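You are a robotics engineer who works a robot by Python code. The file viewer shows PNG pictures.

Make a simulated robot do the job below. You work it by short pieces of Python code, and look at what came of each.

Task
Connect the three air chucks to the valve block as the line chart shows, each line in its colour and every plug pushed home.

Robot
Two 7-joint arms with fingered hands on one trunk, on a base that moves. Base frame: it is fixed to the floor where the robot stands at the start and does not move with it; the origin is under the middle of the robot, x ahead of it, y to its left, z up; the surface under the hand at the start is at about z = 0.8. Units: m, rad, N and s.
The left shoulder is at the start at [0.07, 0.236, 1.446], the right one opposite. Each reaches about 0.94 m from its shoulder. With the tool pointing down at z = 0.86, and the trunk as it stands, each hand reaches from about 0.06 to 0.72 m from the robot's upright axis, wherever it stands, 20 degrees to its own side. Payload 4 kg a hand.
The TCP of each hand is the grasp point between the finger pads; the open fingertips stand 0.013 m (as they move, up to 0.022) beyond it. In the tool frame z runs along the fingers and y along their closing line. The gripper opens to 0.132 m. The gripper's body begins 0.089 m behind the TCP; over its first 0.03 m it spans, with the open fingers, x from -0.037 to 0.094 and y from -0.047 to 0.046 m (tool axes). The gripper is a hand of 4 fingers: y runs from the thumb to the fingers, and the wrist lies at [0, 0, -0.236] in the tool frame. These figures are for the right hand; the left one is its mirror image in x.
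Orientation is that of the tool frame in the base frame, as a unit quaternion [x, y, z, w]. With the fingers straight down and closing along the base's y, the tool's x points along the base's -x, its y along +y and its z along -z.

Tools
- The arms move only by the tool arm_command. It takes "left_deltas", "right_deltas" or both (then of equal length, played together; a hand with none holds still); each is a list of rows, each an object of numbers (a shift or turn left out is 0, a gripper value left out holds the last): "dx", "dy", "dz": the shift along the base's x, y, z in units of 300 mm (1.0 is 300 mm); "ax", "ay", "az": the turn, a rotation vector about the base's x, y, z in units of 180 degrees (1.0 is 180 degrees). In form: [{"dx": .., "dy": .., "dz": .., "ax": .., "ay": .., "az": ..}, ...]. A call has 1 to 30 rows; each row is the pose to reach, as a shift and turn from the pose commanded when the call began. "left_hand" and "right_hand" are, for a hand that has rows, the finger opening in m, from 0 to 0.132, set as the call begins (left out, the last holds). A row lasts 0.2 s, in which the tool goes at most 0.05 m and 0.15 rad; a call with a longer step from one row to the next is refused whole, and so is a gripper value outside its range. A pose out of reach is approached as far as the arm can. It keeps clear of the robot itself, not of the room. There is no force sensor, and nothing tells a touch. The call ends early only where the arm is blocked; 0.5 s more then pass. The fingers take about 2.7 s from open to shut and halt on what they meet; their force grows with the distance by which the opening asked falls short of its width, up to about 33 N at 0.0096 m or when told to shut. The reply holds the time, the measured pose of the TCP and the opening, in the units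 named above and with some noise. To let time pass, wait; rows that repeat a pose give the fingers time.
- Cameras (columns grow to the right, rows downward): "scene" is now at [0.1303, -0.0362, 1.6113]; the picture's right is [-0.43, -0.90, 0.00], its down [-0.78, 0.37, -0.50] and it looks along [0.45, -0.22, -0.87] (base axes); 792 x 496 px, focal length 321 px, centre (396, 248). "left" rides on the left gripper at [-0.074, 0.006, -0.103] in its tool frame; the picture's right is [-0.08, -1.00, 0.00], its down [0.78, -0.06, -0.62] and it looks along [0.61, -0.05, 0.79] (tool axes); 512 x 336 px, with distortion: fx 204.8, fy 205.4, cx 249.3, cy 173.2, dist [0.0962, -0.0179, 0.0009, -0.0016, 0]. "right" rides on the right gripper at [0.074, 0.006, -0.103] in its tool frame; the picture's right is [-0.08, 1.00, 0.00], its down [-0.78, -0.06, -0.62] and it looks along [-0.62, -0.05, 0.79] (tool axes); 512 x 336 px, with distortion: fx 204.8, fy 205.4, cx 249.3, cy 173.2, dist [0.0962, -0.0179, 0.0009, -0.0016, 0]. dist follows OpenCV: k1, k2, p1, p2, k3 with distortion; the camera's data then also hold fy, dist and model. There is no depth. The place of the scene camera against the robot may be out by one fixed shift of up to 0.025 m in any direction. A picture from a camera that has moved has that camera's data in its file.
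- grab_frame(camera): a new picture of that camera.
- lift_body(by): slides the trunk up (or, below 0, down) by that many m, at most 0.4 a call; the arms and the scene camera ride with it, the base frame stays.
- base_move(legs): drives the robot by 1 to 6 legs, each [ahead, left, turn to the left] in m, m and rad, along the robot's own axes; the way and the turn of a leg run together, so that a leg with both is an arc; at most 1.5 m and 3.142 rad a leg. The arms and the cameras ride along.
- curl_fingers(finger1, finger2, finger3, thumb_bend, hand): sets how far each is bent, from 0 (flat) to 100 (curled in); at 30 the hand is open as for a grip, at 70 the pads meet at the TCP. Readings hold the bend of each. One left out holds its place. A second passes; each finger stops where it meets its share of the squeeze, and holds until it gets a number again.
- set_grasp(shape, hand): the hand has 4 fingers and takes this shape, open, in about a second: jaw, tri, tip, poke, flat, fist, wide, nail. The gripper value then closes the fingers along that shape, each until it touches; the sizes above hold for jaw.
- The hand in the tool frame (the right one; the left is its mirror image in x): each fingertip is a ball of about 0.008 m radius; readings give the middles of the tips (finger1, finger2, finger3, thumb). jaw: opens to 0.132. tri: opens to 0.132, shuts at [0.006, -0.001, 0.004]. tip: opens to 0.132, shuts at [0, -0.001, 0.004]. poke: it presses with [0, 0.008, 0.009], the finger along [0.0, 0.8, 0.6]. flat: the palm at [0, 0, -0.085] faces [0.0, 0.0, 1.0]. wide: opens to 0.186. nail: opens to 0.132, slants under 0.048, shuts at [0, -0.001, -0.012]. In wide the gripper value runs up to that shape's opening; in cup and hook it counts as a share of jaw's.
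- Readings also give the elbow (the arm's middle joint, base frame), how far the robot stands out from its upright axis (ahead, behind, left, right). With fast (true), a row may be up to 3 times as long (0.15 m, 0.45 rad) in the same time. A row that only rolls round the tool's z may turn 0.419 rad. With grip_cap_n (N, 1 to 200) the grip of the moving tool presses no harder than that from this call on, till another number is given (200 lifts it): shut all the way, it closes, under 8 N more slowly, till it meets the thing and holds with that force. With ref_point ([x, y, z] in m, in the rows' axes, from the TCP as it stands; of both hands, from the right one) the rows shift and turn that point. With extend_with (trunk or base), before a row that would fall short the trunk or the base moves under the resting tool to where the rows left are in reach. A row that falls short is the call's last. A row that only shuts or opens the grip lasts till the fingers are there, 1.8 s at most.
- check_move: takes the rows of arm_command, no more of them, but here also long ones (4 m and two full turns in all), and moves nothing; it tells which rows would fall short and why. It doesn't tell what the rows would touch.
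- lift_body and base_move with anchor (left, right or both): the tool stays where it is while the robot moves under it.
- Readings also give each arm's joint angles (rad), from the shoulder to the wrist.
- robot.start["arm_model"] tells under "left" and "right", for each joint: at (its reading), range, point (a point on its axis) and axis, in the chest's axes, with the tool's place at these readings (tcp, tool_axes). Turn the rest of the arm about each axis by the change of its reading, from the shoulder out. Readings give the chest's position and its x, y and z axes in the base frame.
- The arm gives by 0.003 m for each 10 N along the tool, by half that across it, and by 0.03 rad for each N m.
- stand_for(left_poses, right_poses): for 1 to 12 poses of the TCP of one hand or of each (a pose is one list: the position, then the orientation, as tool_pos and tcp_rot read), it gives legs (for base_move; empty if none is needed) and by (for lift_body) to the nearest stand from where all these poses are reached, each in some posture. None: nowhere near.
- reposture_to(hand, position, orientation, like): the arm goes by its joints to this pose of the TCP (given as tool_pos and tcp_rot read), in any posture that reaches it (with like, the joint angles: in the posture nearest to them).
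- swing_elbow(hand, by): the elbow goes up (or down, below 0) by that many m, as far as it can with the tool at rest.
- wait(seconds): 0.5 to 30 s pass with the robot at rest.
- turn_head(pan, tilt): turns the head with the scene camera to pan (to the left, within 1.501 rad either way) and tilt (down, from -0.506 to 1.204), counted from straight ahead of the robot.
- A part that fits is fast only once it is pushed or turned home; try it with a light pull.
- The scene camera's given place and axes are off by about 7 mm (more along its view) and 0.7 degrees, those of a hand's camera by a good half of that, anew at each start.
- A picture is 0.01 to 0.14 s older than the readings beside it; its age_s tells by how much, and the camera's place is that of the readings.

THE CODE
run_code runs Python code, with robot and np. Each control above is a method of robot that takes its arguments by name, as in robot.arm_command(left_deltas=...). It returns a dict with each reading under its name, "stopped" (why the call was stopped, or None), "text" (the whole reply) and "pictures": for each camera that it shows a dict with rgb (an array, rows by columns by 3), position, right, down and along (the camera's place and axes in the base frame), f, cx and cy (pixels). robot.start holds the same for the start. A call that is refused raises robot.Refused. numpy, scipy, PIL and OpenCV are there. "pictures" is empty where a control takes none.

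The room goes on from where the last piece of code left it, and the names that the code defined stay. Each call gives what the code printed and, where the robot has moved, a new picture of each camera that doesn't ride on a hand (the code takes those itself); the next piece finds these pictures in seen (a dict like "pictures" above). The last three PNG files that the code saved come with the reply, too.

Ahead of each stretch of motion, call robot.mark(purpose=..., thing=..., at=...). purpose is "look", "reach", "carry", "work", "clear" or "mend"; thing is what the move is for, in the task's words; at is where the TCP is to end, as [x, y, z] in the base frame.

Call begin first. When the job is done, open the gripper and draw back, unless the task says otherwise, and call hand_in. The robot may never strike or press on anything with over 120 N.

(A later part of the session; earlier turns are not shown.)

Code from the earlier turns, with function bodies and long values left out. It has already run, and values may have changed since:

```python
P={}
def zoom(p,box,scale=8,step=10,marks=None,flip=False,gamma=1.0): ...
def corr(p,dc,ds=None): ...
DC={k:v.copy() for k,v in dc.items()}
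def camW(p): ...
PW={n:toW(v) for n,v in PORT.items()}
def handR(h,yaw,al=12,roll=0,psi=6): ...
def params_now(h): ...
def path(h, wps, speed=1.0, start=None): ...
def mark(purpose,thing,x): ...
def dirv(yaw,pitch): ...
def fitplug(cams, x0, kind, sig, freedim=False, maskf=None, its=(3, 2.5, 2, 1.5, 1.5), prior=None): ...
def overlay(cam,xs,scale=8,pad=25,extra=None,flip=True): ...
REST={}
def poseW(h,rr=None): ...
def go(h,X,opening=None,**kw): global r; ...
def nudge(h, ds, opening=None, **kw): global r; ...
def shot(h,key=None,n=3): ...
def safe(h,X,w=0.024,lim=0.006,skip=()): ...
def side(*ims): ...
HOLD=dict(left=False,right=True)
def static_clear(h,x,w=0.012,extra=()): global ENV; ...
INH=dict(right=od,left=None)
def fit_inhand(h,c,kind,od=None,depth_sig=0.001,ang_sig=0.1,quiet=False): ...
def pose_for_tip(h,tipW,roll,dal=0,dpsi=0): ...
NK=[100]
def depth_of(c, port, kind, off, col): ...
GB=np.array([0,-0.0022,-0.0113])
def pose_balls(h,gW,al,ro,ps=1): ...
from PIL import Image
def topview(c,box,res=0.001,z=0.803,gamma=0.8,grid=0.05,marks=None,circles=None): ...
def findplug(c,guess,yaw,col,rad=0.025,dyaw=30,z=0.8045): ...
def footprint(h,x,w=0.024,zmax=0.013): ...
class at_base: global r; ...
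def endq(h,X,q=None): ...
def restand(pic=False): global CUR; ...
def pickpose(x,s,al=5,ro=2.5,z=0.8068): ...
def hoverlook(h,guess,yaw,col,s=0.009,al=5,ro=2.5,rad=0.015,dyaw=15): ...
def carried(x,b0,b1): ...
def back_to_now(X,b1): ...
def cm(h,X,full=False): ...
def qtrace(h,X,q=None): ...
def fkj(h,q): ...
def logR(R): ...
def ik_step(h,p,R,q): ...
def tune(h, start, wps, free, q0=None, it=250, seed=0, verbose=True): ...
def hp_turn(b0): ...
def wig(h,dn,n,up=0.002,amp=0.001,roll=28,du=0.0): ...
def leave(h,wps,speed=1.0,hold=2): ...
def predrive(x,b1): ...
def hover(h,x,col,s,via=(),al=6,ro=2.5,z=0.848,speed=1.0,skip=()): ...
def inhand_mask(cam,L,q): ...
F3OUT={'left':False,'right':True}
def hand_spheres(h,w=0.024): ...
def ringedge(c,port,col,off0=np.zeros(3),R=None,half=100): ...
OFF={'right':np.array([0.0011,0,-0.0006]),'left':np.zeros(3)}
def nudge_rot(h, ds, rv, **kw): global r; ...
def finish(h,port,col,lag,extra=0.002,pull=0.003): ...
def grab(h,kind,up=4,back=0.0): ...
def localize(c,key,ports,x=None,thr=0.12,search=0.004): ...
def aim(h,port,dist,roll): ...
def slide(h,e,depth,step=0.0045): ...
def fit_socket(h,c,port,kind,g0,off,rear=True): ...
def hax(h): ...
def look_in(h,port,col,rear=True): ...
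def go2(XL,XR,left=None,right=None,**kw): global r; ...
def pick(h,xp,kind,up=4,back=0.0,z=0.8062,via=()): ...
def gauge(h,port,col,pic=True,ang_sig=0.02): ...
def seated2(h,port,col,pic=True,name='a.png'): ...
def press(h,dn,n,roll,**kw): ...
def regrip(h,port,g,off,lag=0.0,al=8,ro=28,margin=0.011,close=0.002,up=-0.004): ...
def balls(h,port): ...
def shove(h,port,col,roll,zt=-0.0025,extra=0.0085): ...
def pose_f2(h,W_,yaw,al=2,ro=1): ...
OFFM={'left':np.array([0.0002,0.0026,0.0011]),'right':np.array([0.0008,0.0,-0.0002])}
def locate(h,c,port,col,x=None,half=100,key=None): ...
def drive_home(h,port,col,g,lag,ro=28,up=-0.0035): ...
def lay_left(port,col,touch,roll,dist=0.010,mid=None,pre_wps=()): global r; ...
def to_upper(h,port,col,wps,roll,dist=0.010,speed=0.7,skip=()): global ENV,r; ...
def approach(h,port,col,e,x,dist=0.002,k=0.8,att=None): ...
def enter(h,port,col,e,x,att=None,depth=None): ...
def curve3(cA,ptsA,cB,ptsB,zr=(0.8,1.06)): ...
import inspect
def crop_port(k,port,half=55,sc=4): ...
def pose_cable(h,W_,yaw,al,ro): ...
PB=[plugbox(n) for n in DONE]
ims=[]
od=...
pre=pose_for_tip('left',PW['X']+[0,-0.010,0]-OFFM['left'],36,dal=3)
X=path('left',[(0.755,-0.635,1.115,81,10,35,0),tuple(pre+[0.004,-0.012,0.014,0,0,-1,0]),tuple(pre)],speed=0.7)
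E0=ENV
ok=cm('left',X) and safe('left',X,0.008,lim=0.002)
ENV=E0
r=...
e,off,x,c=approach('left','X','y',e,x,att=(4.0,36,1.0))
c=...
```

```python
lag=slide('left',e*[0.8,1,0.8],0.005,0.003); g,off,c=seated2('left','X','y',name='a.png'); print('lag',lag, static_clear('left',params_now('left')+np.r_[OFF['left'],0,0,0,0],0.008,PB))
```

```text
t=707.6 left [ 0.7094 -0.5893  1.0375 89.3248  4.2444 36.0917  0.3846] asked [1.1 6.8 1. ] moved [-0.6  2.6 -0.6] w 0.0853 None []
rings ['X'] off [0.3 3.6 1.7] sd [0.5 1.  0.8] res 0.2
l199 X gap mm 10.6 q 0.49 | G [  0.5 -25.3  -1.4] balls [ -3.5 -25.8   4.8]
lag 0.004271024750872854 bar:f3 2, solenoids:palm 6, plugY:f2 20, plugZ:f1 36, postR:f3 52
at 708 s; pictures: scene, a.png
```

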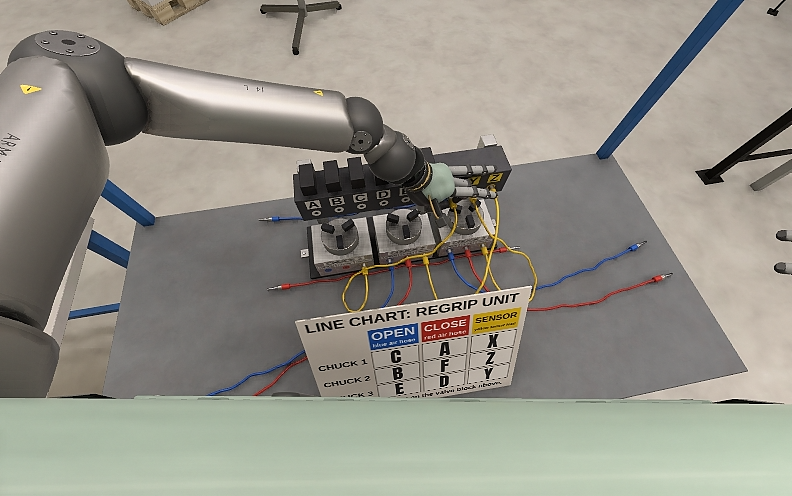

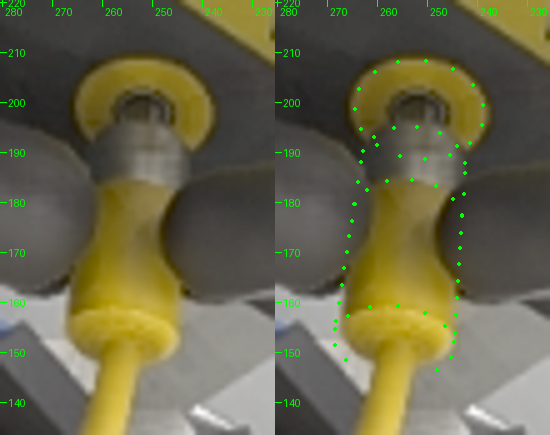

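```python
ims=[]
for k in('l197','l198','l199','l192'):
    cc=camW(corr(P[k],DC['left'])); ims.append(zoom(cc,(234,145,274,225),9,flip=True,gamma=0.55))
side(*ims).save('a.png')
c=shot('left','l_x1'); Image.fromarray((255*(c['rgb']/255.)**0.6).astype(np.uint8)).rotate(180).resize((1536,1008),Image.LANCZOS).save('b.png'); print(r['left_fingertips'],r['left_bend'])
```

```text
[[-0.0225, 0.0816, 0.003], [-0.0006, 0.0096, -0.0106], [0.023, 0.1007, -0.0112], [-0.0005, -0.0155, -0.0124]] [22.0, 73.0, 2.0, 90.0]
at 708 s; pictures: a.png, b.png
```

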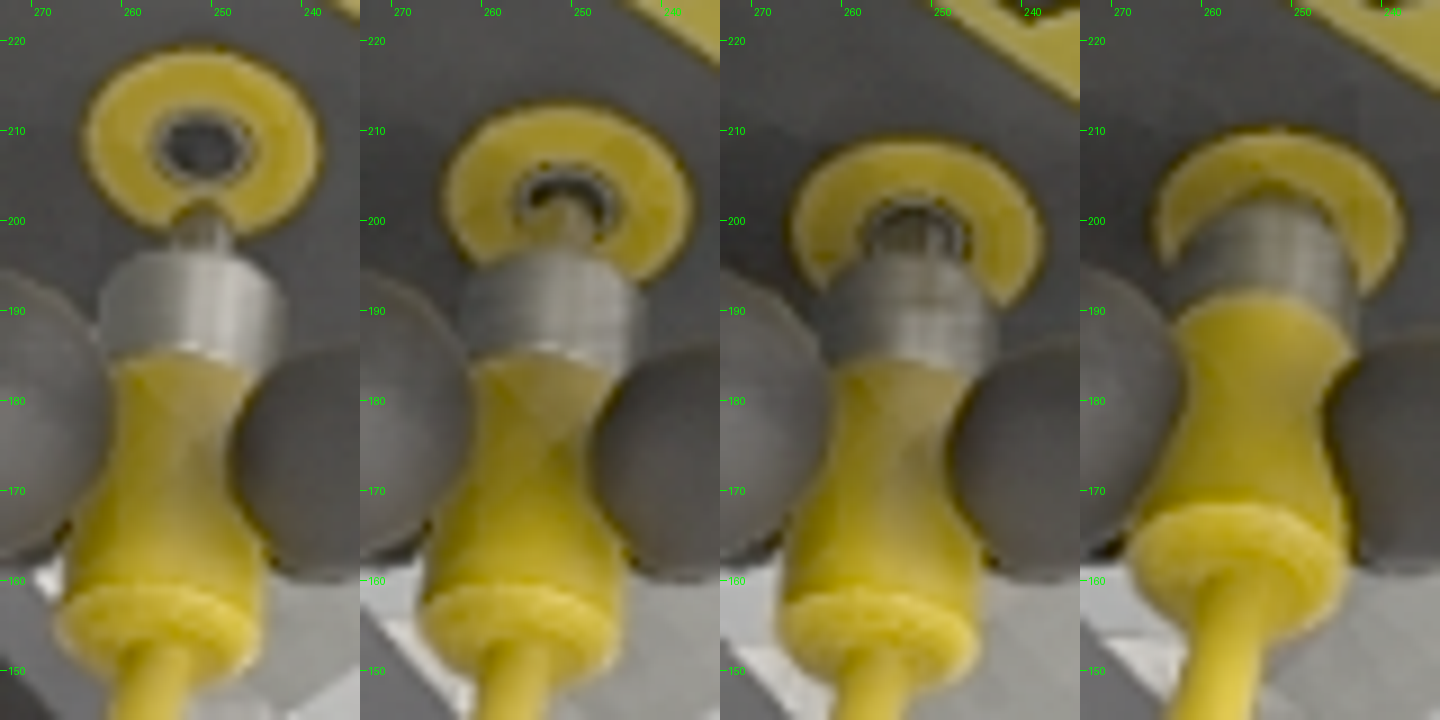

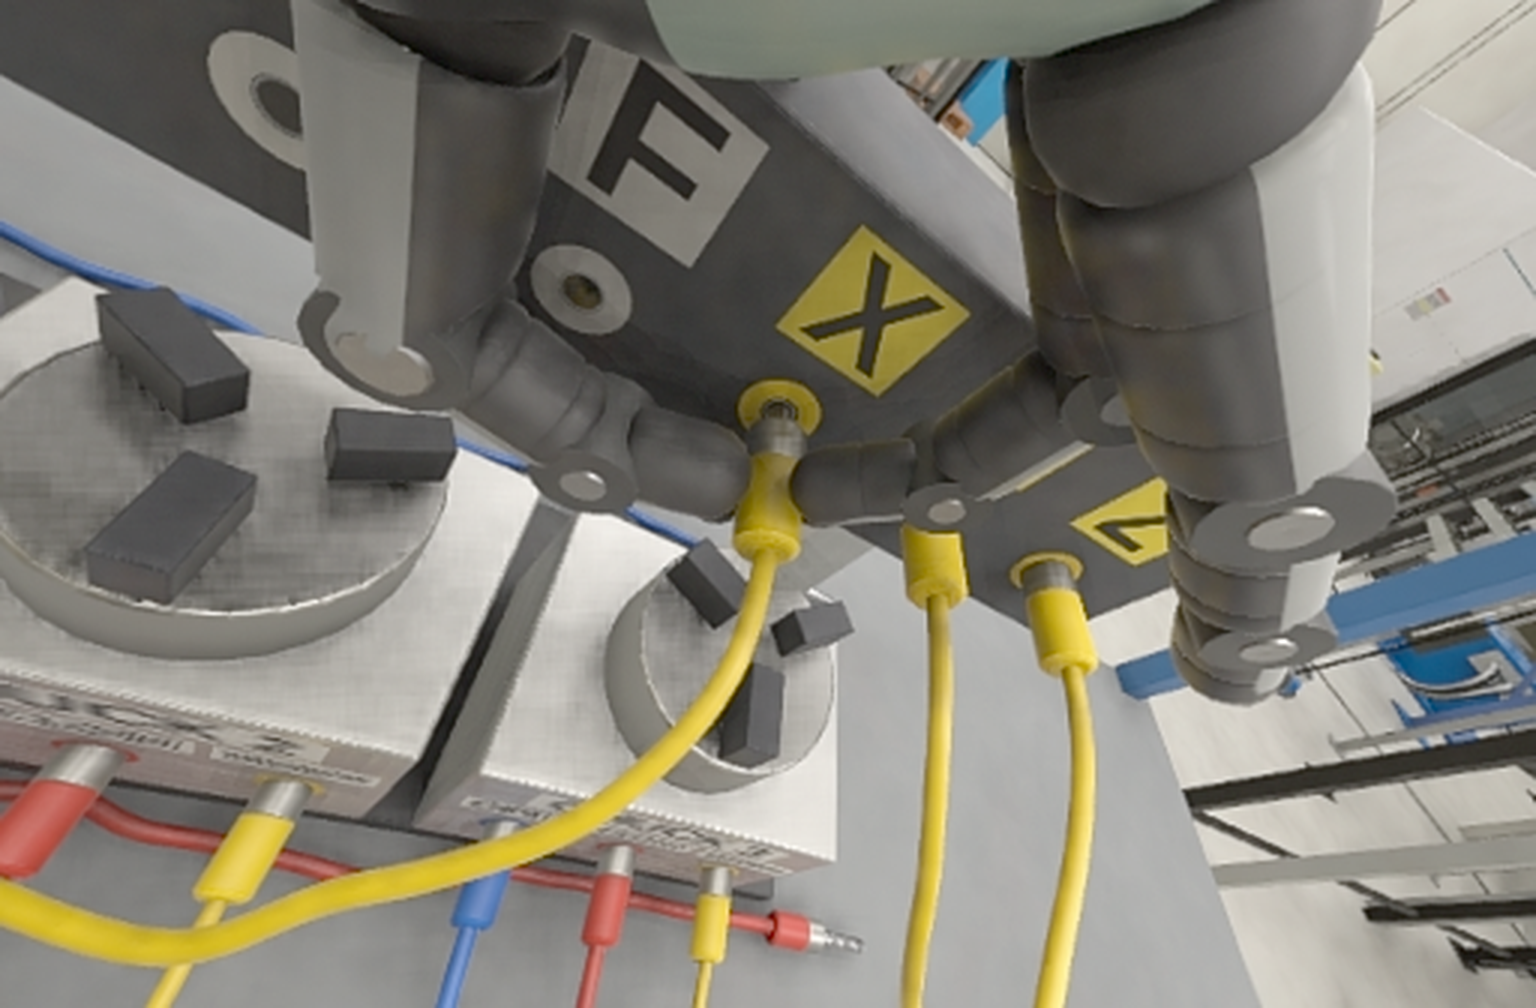

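```python
rv=logR(handR('left',90,12,36,1.0)@poseW('left')[1].T); print(np.degrees(rv))
nudge_rot('left',[[0,-0.0012,0],[0,-0.001,0],[0,-0.0005,0],[0,0.0005,0]],rv)
g,off,c=seated2('left','X','y',name='a.png'); print(r['left_fingertips'], static_clear('left',params_now('left')+np.r_[OFF['left'],0,0,0,0],0.008,PB))
```

```text
[ 6.6323 -0.0412  4.7409]
t=708.7 [ 0.7104 -0.59    1.0376 89.2435 12.5916 36.0607  0.3846] asked [0.  0.5 0. ] moved [0.9 0.4 0.2] None
rings ['F', 'X'] off [-0.   3.8  1.2] sd [0.1 0.5 0.3] res 0.2
l200 X gap mm 10.8 q 0.46 | G [  1.  -24.7  -1.7] balls [ -2.9 -26.2   4.3]
[[-0.0225, 0.0816, 0.003], [-0.0006, 0.0096, -0.0106], [0.023, 0.1007, -0.0112], [-0.0005, -0.0155, -0.0124]] bar:f3 5, plugY:f2 19, solenoids:palm 20, plugZ:f1 32, postR:f3 53
at 709 s; pictures: scene, a.png
```

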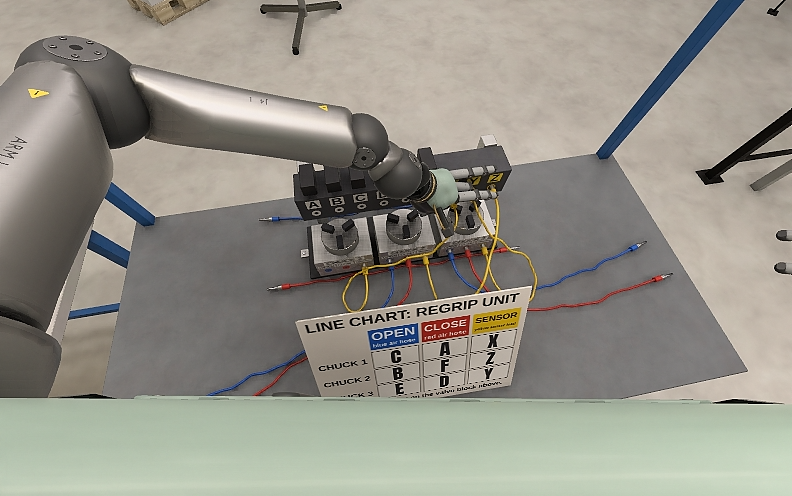

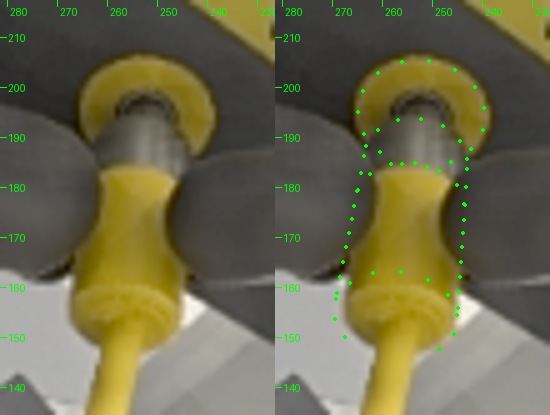

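```python
lag=press('left',0.002,6,36,up=0.0022,amp=0.0007,du=-0.0012)
g,off,c=seated2('left','X','y',name='a.png'); print('lag',lag,r['left_fingertips'], static_clear('left',params_now('left')+np.r_[OFF['left'],0,0,0,0],0.008,PB))
```

```text
t=710.1 left [ 0.7087 -0.5865  1.0403 89.2835 12.6287 35.9715  0.3846] asked [-1.2  2.   2.2] moved [-1.7  3.4  2.7] w 0.0854 None []
rings ['X'] off [-0.4  3.7  1.5] sd [0.4 1.  0.7] res 0.1
l201 X gap mm 7.4 q 0.4 | G [ -1.  -21.4   1.3] balls [ -4.9 -22.9   7.3]
lag -0.0014412802151529788 [[-0.0225, 0.0816, 0.003], [-0.0006, 0.0096, -0.0106], [0.023, 0.1007, -0.0112], [-0.0005, -0.0155, -0.0124]] bar:f3 7, solenoids:palm 18, plugY:f2 22, plugZ:f1 34, postR:f3 50
at 710 s; pictures: scene, a.png
```

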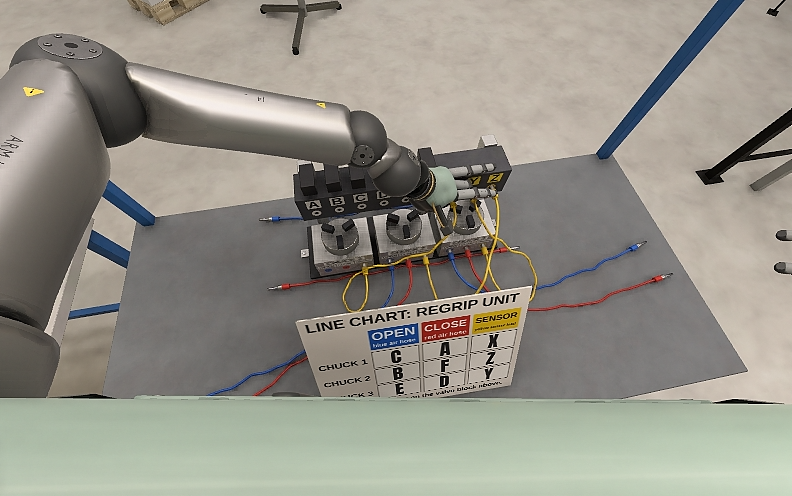

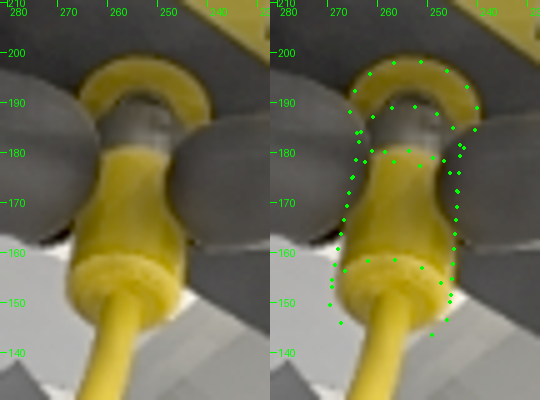

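```python
lag=press('left',0.005,7,36,up=0.0,amp=0.0007,du=0.0003)
g,off,c=seated2('left','X','y',name='a.png'); print('lag',lag,r['left_fingertips'], static_clear('left',params_now('left')+np.r_[OFF['left'],0,0,0,0],0.008,PB))
ims=[zoom(camW(corr(P[k],DC[hh])),(234,138,274,218),8,flip=True,gamma=0.55) for k,hh in(('l201','left'),('l%d'%NK[0],'left'),('l194','left'),('r167','right'))]
side(*ims).save('b.png')
```

```text
t=712.0 left [ 0.7086 -0.5795  1.0423 89.3486 12.6259 36.0592  0.3846] asked [0.3 5.  0. ] moved [-0.2  7.   2.1] w 0.0812 None []
rings ['X'] off [0.8 2.7 0.3] sd [0.4 1.  0.7] res 0.1
l202 X gap mm 14.2 q 0.42 | G [ -0.  -15.4   2.1] balls [ -3.9 -17.    8.1]
lag -0.0020222523113725315 [[-0.0225, 0.0816, 0.003], [0.0002, 0.0026, -0.0154], [0.0237, 0.1027, -0.0114], [-0.0002, -0.0105, -0.0159]] bar:thumb 7, solenoids:palm 12, plugY:f2 22, plugZ:f1 33, postR:f3 44
at 712 s; pictures: scene, a.png, b.png
```

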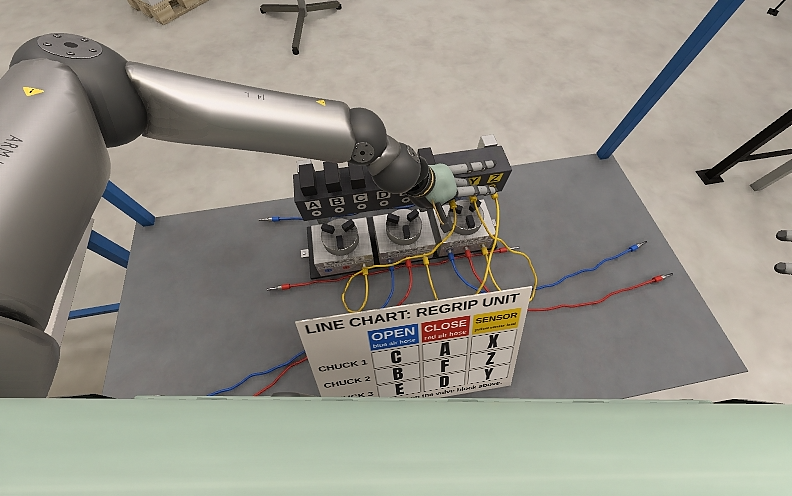

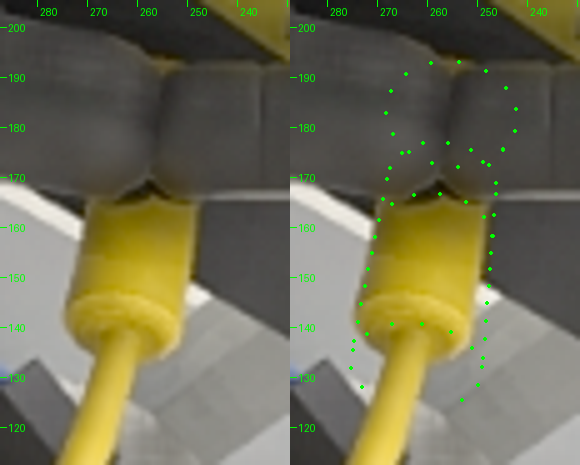

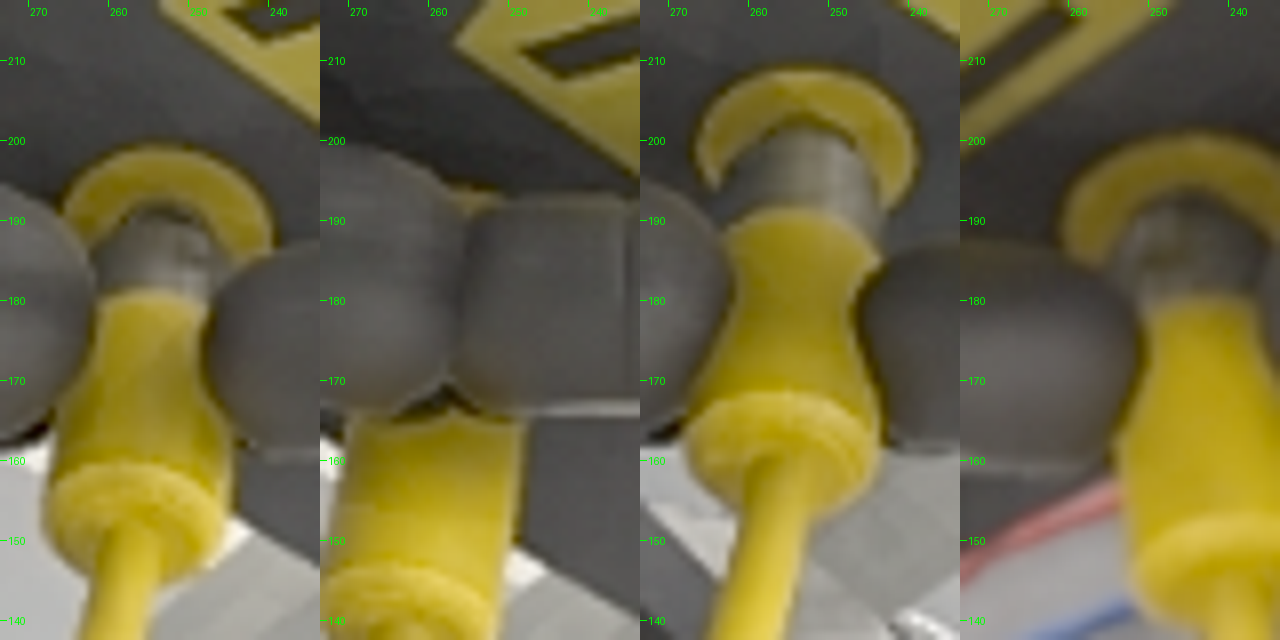

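```python
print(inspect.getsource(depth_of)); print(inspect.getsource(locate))
c=shot('left','l_x2',n=5)
def fit_in_port(c,port,kind,off,g0,vmax=163):
    x0=np.r_[PW[port]-off+[0,-g0-0.029,0],np.pi/2,0]
    def prior(y):
        d=dirv(*y[3:5]); t=((PW[port]-off)[1]-y[1])/d[1]; q=y[:3]+t*d-(PW[port]-off); return [q[0]/0.0005,q[2]/0.0005]
    x,sd=fitplug([c],x0,kind,[.003,.006,.003,.1,.1],maskf=lambda cam,L,q:(q[:,1]<vmax)*1.0,prior=prior,its=(4,3,2,1.5,1.5))
    print('rear',np.round((x[:3]+off-PW[port])*1000,1),'yaw,pitch',np.round(np.degrees(x[3:5]),1),'sd',np.round(sd[:3]*1000,1)); return x
ims=[]
for off_ in(np.array([0,0.0027,0.0004]),np.array([0,0.0037,0.0013])):
    xx=fit_in_port(c,'X','sen',off_,0.007); ims.append(overlay(c,[xx],6,15))
side(*ims).save('a.png'); Image.fromarray((255*(c['rgb']/255.)**0.6).astype(np.uint8)).rotate(180).resize((1536,1008),Image.LANCZOS).save('b.png')
```

```text
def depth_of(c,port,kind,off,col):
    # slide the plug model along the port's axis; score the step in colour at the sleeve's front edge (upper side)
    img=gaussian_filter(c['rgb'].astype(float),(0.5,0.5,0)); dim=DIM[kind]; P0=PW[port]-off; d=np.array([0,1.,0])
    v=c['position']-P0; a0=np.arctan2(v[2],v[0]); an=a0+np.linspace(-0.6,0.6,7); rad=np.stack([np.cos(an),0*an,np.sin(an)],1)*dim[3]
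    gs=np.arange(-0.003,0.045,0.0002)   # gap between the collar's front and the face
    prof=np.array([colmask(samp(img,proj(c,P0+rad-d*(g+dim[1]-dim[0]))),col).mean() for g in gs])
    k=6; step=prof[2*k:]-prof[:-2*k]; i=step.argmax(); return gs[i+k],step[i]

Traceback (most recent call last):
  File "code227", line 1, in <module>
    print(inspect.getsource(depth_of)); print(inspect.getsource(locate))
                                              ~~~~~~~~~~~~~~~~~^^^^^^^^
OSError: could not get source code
at 712 s; pictures: none, as the robot has not moved
```

```python
c=shot('left','l_x2',n=5)
def fit_in_port(c,port,kind,off,g0,vmax=163):
    x0=np.r_[PW[port]-off+[0,-g0-0.029,0],np.pi/2,0]
    def prior(y):
        d=dirv(*y[3:5]); t=((PW[port]-off)[1]-y[1])/d[1]; q=y[:3]+t*d-(PW[port]-off); return [q[0]/0.0005,q[2]/0.0005]
    x,sd=fitplug([c],x0,kind,[.003,.006,.003,.1,.1],maskf=lambda cam,L,q:(q[:,1]<vmax)*1.0,prior=prior,its=(4,3,2,1.5,1.5))
    print('rear',np.round((x[:3]+off-PW[port])*1000,1),'yaw,pitch',np.round(np.degrees(x[3:5]),1),'sd',np.round(sd[:3]*1000,1)); return x
ims=[]
for off_ in(np.array([0,0.0027,0.0004]),np.array([0,0.0037,0.0013])):
    xx=fit_in_port(c,'X','sen',off_,0.007); ims.append(overlay(c,[xx],6,15))
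side(*ims).save('a.png'); Image.fromarray((255*(c['rgb']/255.)**0.6).astype(np.uint8)).rotate(180).resize((1536,1008),Image.LANCZOS).save('b.png')
```

```text
rear [  0.8 -33.5  -4.9] yaw,pitch [92.2  7.9] sd [0.4 0.7 0.6]
rear [  0.7 -32.9  -3.8] yaw,pitch [91.8  6.4] sd [0.3 0.7 0.6]
at 712 s; pictures: a.png, b.png
```

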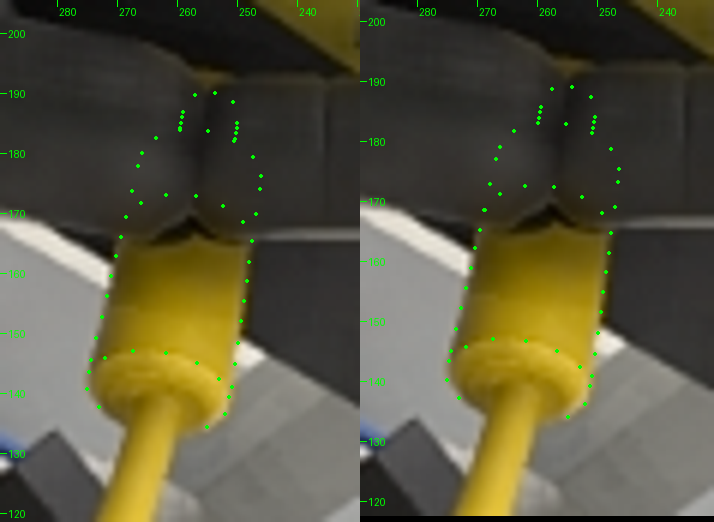

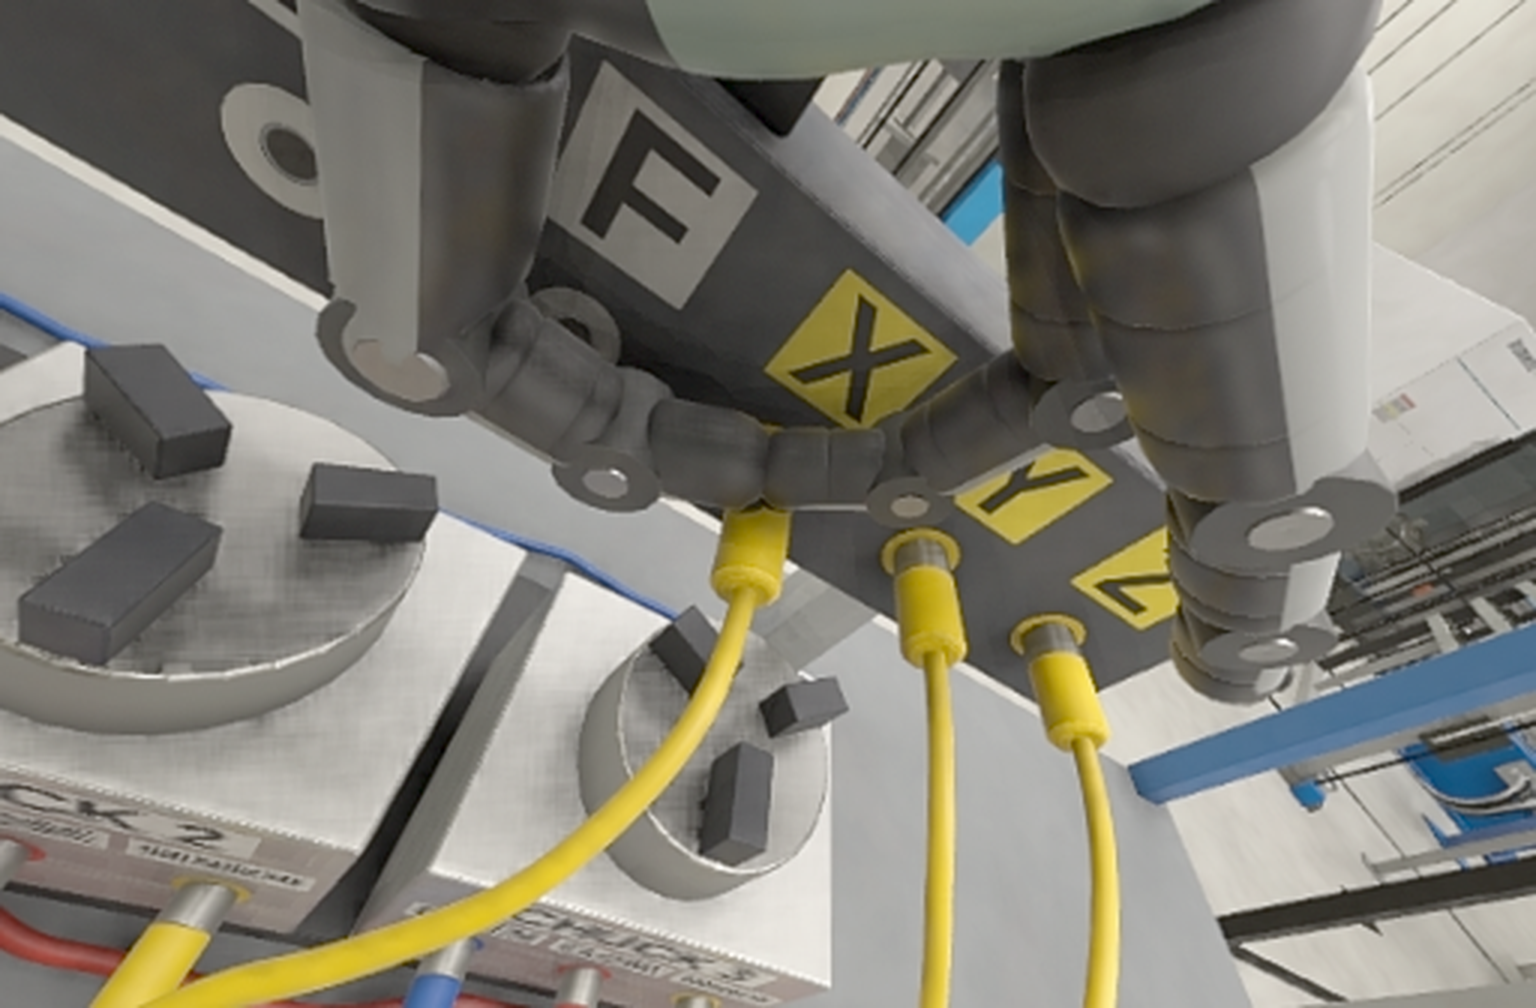

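```python
h='left'; OFF[h]=np.array([0,0.0031,0.0008]); HOLD[h]=False; ey,ez=hax(h)
nudge(h,[ez*0.0035+[0,-0.002,0],ez*0.004+[0,-0.009,0]])
a=params_now(h); tgt=PW['X']-OFF[h]+[0.0008,-0.0450,-0.0075]; b=pose_balls(h,tgt,9,31); ey2=handR(h,90,9,31,1)[:,1]*[1,0,1]
b[:3]-=ey2*0.0015; print(static_clear(h,b+np.r_[OFF[h],0,0,0,0],0.02,PB))
rows=[]
for kn,kd in((0.3,0.0),(0.65,0.1),(0.95,0.35),(1,0.7),(1,0.92),(1,1)):
    m=a+(b-a)*kd; m[1]=a[1]+(b[1]-a[1])*kn; rows.append(m)
F3OUT[h]=False; go(h,np.array(rows),opening=0.020,grip_cap_n=200)
g,off,c=seated2(h,'X','y',name='a.png'); Image.fromarray(c['rgb']).rotate(180).resize((1024,672),Image.LANCZOS).save('b.png'); print(r['left_fingertips'])
```

```text
t=712.8 left [ 0.7068 -0.5891  1.0453 89.2081 12.7507 35.9877  0.3846] asked [-2.4 -9.   3.2] moved [-1.7 -9.6  3. ] w 0.0813 None []
plugY:f2 10, bar:f3 16, solenoids:box 27, plugZ:f1 32, postR:f3 71
t=714.5 left [ 0.7122 -0.6083  1.0248 89.9375  9.017  31.266   1.    ] err mm [-0.6 -0.3 -0.5] w 0.0201 elb [ 0.29 -0.63  1.39] q [ 1.45  0.24 -1.95  1.7  -0.62 -0.34  1.52] []
rings ['F', 'X'] off [0.4 3.4 0.9] sd [0.1 0.6 0.3] res 0.6
l203 X gap mm 11.6 q 0.4 | G [  2.8 -43.9 -15.1] balls [ -0.6 -45.   -8.7]
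[[-0.0227, 0.1025, -0.0114], [0.0003, 0.0173, -0.0111], [0.0225, 0.102, -0.0121], [0.0, -0.021, -0.0131]]
at 714 s; pictures: scene, a.png, b.png
```

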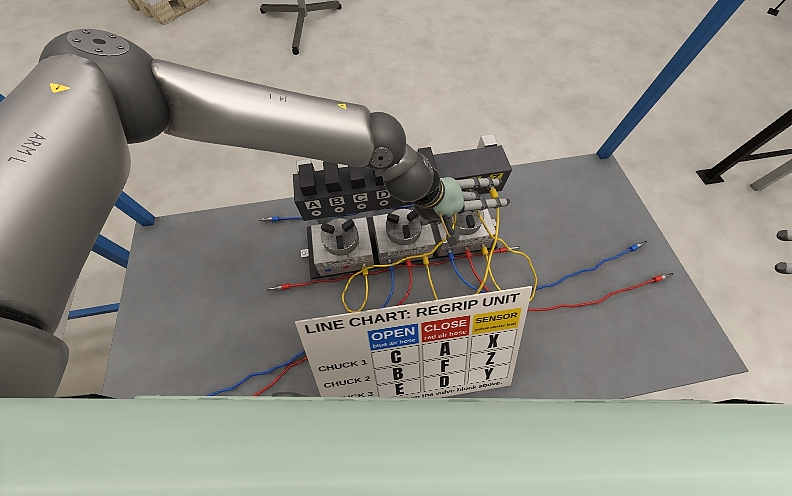

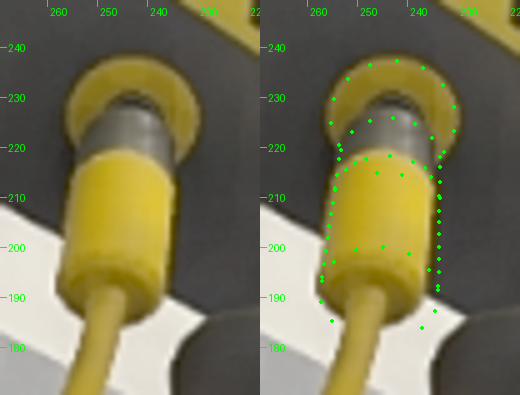

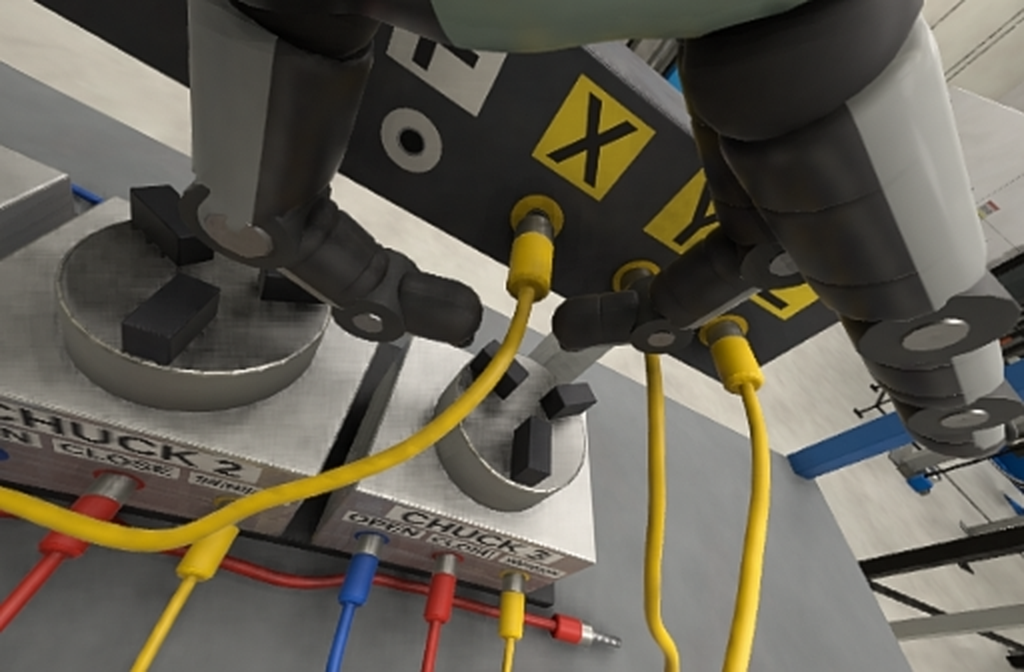

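```python
xx=fit_in_port(c,'X','sen',OFF[h],0.005,vmax=226); ia=overlay(c,[xx],6,15)
ey,ez=hax(h); nudge(h,[ey*0.0003,ey*0.0007,ey*0.0007],opening=0.002); print(r['left_fingertips'])
g,off,c=seated2(h,'X','y',name='a.png'); xx=fit_in_port(c,'X','sen',OFF[h],0.005,vmax=226); side(ia,overlay(c,[xx],6,15),Image.open('a.png')).save('a.png')
```

```text
rear [ -0.1 -32.1  -1.8] yaw,pitch [90.   2.1] sd [0.4 1.1 0.8]
t=716.4 left [ 0.7124 -0.6077  1.0257 89.9259  8.9678 31.3126  1.    ] asked [ 0.6 -0.   0.4] moved [0.2 0.6 1. ] w 0.0001 None []
[[-0.0229, 0.094, -0.0057], [-0.0002, 0.003, -0.0134], [0.0228, 0.0938, -0.0062], [0.0003, -0.0093, -0.0128]]
rings ['F', 'X'] off [ 0.5  3.  -0.2] sd [0.1 0.6 0.3] res 0.6
l204 X gap mm 10.6 q 0.38 | G [  3.  -43.6 -15.1] balls [ -0.4 -44.7  -8.8]
rear [ -0.3 -35.9  -3.3] yaw,pitch [89.7  4.9] sd [0.3 1.  0.6]
at 716 s; pictures: scene, a.png
```

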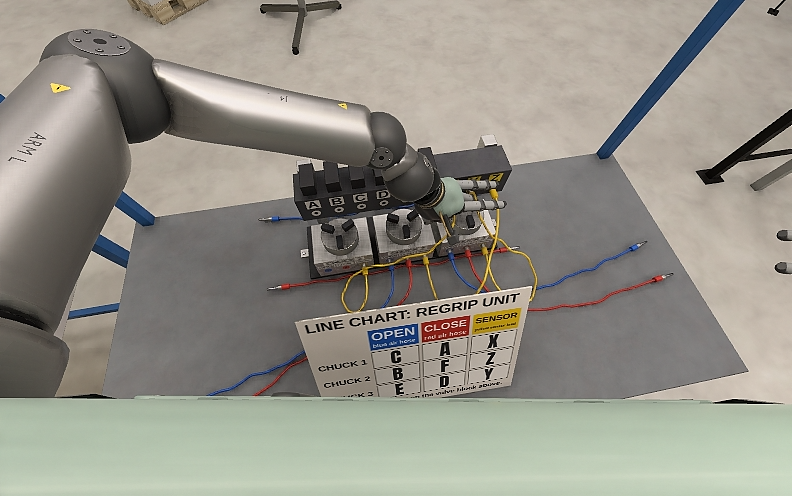

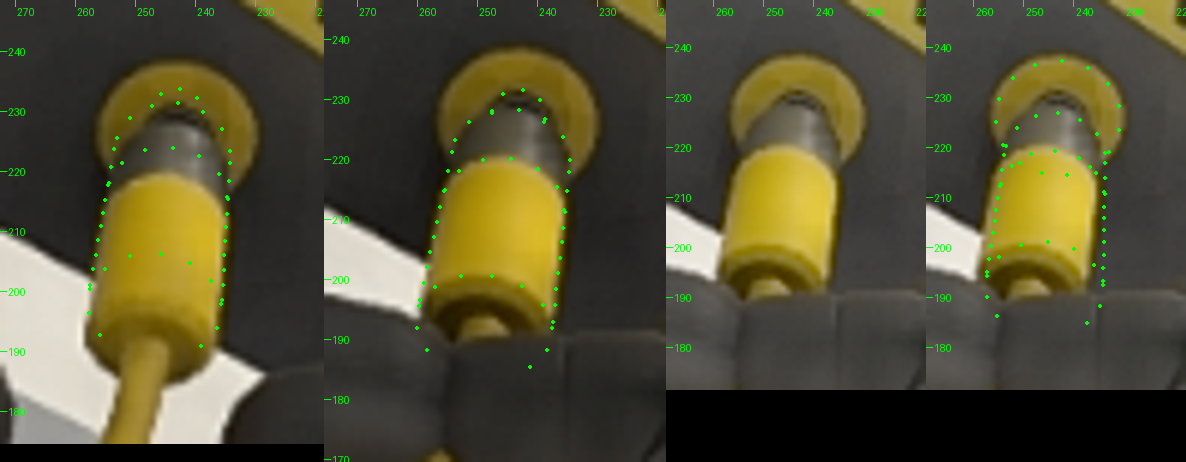

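```python
def fit_in_port(c,port,kind,off,g0,th=0,vr=(0,400),quiet=False):
    P0=PW[port]-off; d=dirv(np.pi/2,np.radians(th)); x0=np.r_[P0-d*(g0+0.029),np.pi/2,np.radians(th)]
    def prior(y):
        d=dirv(*y[3:5]); t=(P0[1]-y[1])/d[1]; q=y[:3]+t*d-P0; return [q[0]/0.0005,q[2]/0.0005]
    x,sd=fitplug([c],x0,kind,[.003,.006,.006,.1,.2],maskf=lambda cam,L,q:((q[:,1]<vr[1])&(q[:,1]>vr[0]))*1.0,prior=prior,its=(2.5,2,1.5,1.5))
    print('rear',np.round((x[:3]-P0)*1000,1),'gap',round((np.linalg.norm(x[:3]-P0)-0.029)*1000,1),'yaw,pitch',np.round(np.degrees(x[3:5]),1),'sd',np.round(sd[:3]*1000,1)); return x
c203=camW(corr(P['l203'],DC['left'])); ims=[]
o3=np.array([0.0004,0.0034,0.0009])
for g0,th in((0.004,14),(0.007,11),(0.010,5)):
    xx=fit_in_port(c203,'X','sen',o3,g0,th,vr=(0,224)); ims.append(overlay(c203,[xx],8,12))
side(*ims).save('a.png')
# check on the home plugs Z in the same picture
xz=fit_in_port(c203,'Z','sen',o3,0.0,0); overlay(c203,[xz],8,12).save('b.png')
Image.fromarray((255*(c['rgb']/255.)**0.6).astype(np.uint8)).rotate(180).resize((1536,1008),Image.LANCZOS).save('c.png')
```

```text
rear [  2.7 -31.1  -7.9] gap 3.2 yaw,pitch [95.1 14.1] sd [0.3 0.9 0.6]
rear [  2.6 -31.3  -7.7] gap 3.4 yaw,pitch [95.  13.8] sd [0.4 1.  0.6]
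rear [  2.5 -31.6  -7.5] gap 3.6 yaw,pitch [94.8 13.4] sd [0.4 1.  0.6]
rear [  0.7 -28.2  -1.5] gap -0.7 yaw,pitch [91.5  3.1] sd [0.6 0.5 0.3]
at 716 s; pictures: a.png, b.png, c.png
```

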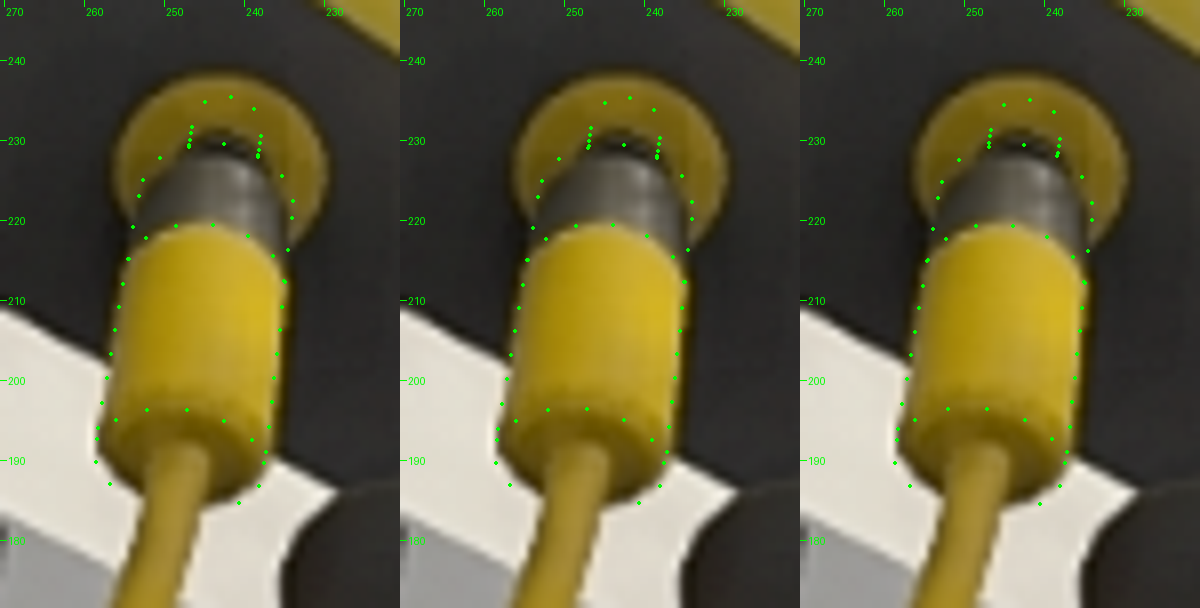

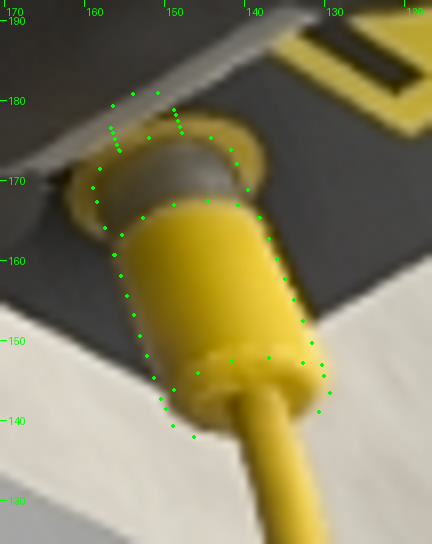

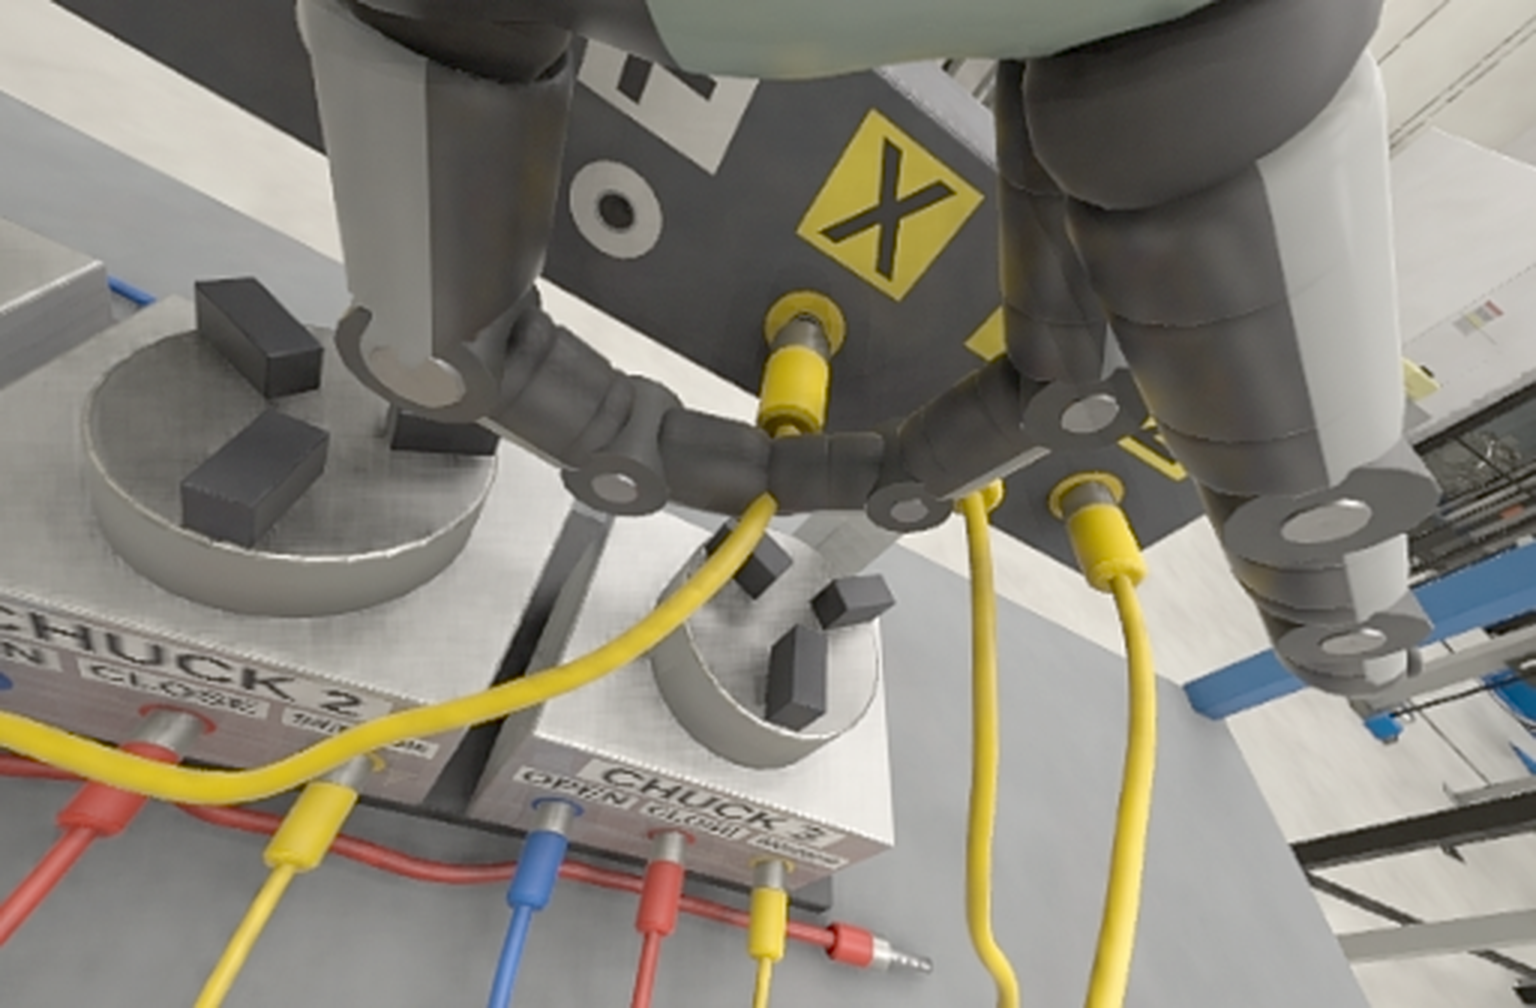

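```python
ey,ez=hax(h); d_=-ez*0.0065+[0,0.0003,0]-ey*0.0007
a=params_now(h); p_,R_=poseW(h); b=pose_balls(h,p_+R_@GB+d_,9,34); print(static_clear(h,b+np.r_[OFF[h],0,0,0,0],0.012,PB))
go(h,np.array([a,a,a+(b-a)*0.35,a+(b-a)*0.75,b]),opening=0.013)
c=shot(h,'l_x3'); xx=fit_in_port(c,'X','sen',o3,0.004,12,vr=(0,230)); ia=overlay(c,[xx],6,25)
nudge(h,[ey*0.0003,ey*0.0007,ey*0.0007],opening=0.002); print(r['left_fingertips'])
g,off,c=seated2(h,'X','y',name='a.png'); xx=fit_in_port(c,'X','sen',off,0.004,10,vr=(192,230)); side(ia,overlay(c,[xx],6,25)).save('a.png')
```

```text
plugY:f2 8, bar:f3 15, solenoids:box 22, plugZ:f3 25, postR:f3 70
t=718.4 left [ 0.7166 -0.6061  1.0187 90.1975  8.7844 33.8653  1.    ] err mm [ 1.4  1.3 -1.2] w 0.013 elb [ 0.29 -0.63  1.38] q [ 1.42  0.26 -1.95  1.68 -0.55 -0.34  1.48] []
rear [ -0.8 -34.5  -4.5] gap 5.8 yaw,pitch [88.7  6.6] sd [0.3 1.  0.5]
t=720.2 left [ 0.7165 -0.6061  1.0186 90.202   8.7738 33.877   1.    ] asked [ 0.6 -0.   0.4] moved [-0.1  0.  -0.1] w 0.0 None []
[[-0.024, 0.0965, -0.008], [0.0, 0.0041, -0.0087], [0.0223, 0.0978, -0.009], [0.0002, -0.0061, -0.0127]]
rings ['F', 'X'] off [0.2 2.9 0.9] sd [0.1 0.6 0.3] res 0.8
l205 X gap mm 9.4 q 0.36 | G [  7.2 -42.1 -21.1] balls [  3.5 -43.3 -14.9]
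rear [  0.6 -31.8  -6.7] gap 3.5 yaw,pitch [91.6 11.9] sd [0.3 1.  0.6]
at 724 s; pictures: scene, a.png
```

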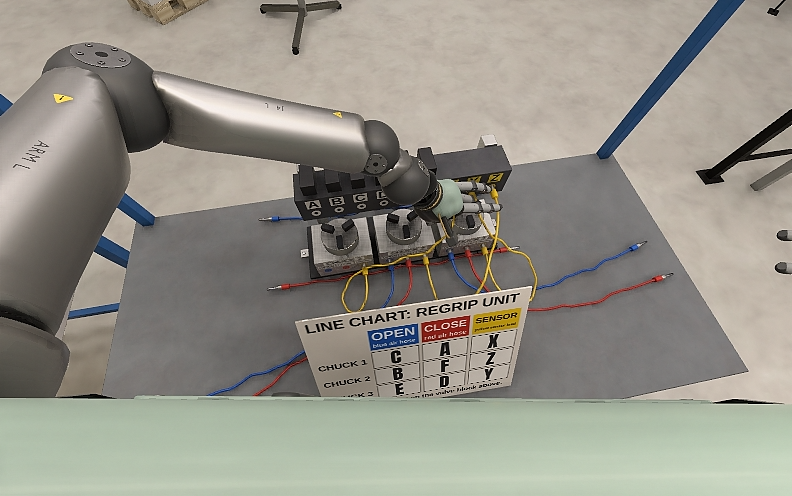

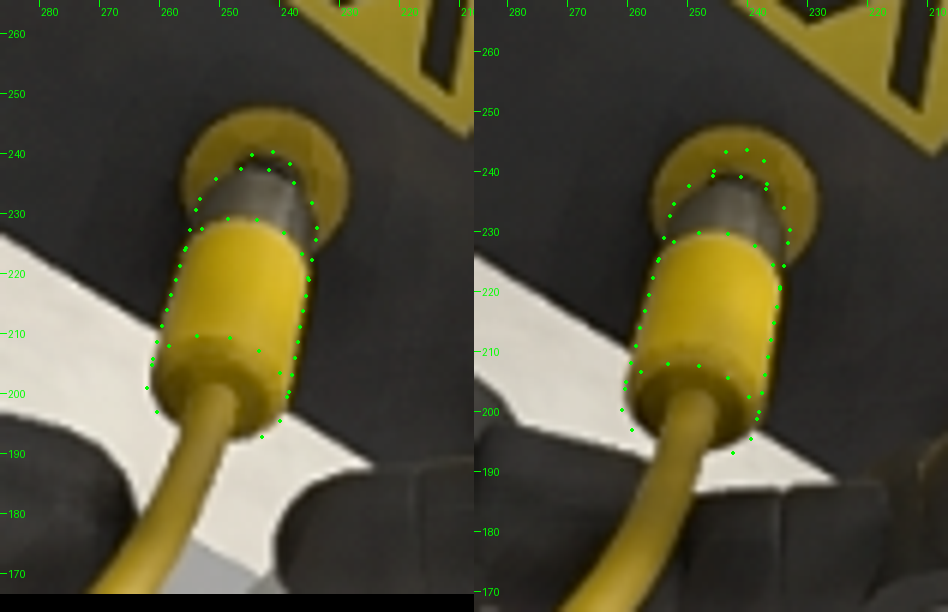

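```python
B=balls(h,'X'); d_=np.array([0.0008,-0.0400,-0.0045])-B; print(d_)
nudge(h,[d_*[0.3,0.1,0.3],d_*[0.65,0.3,0.65],d_*[0.95,0.7,0.95],d_])
g,off,c=seated2(h,'X','y',name='a.png'); xx=fit_in_port(c,'X','sen',off,0.004,2,vr=(192,230)); side(overlay(c,[xx],6,25),Image.open('a.png')).save('a.png'); print(r['left_fingertips'])
```

```text
[-0.0027  0.0033  0.0104]
t=726.8 left [ 0.7137 -0.6055  1.0292 90.1899  8.7519 33.8512  1.    ] asked [-2.7  3.3 10.4] moved [-2.8  0.6 10.6] w 0.0 None []
rings ['F', 'X'] off [0.6 3.5 1.2] sd [0.1 0.6 0.3] res 0.5
l206 X gap mm -1.2 q 0.4 | G [  4.8 -40.9 -10.3] balls [  1.1 -42.1  -4.1]
rear [ -1.5 -33.7   2.4] gap 4.8 yaw,pitch [88.  -3.7] sd [0.4 1.  0.6]
[[-0.0228, 0.0833, 0.0019], [0.0002, 0.0046, -0.0099], [0.0232, 0.0769, 0.0036], [0.0002, -0.0061, -0.0127]]
at 730 s; pictures: scene, a.png
```

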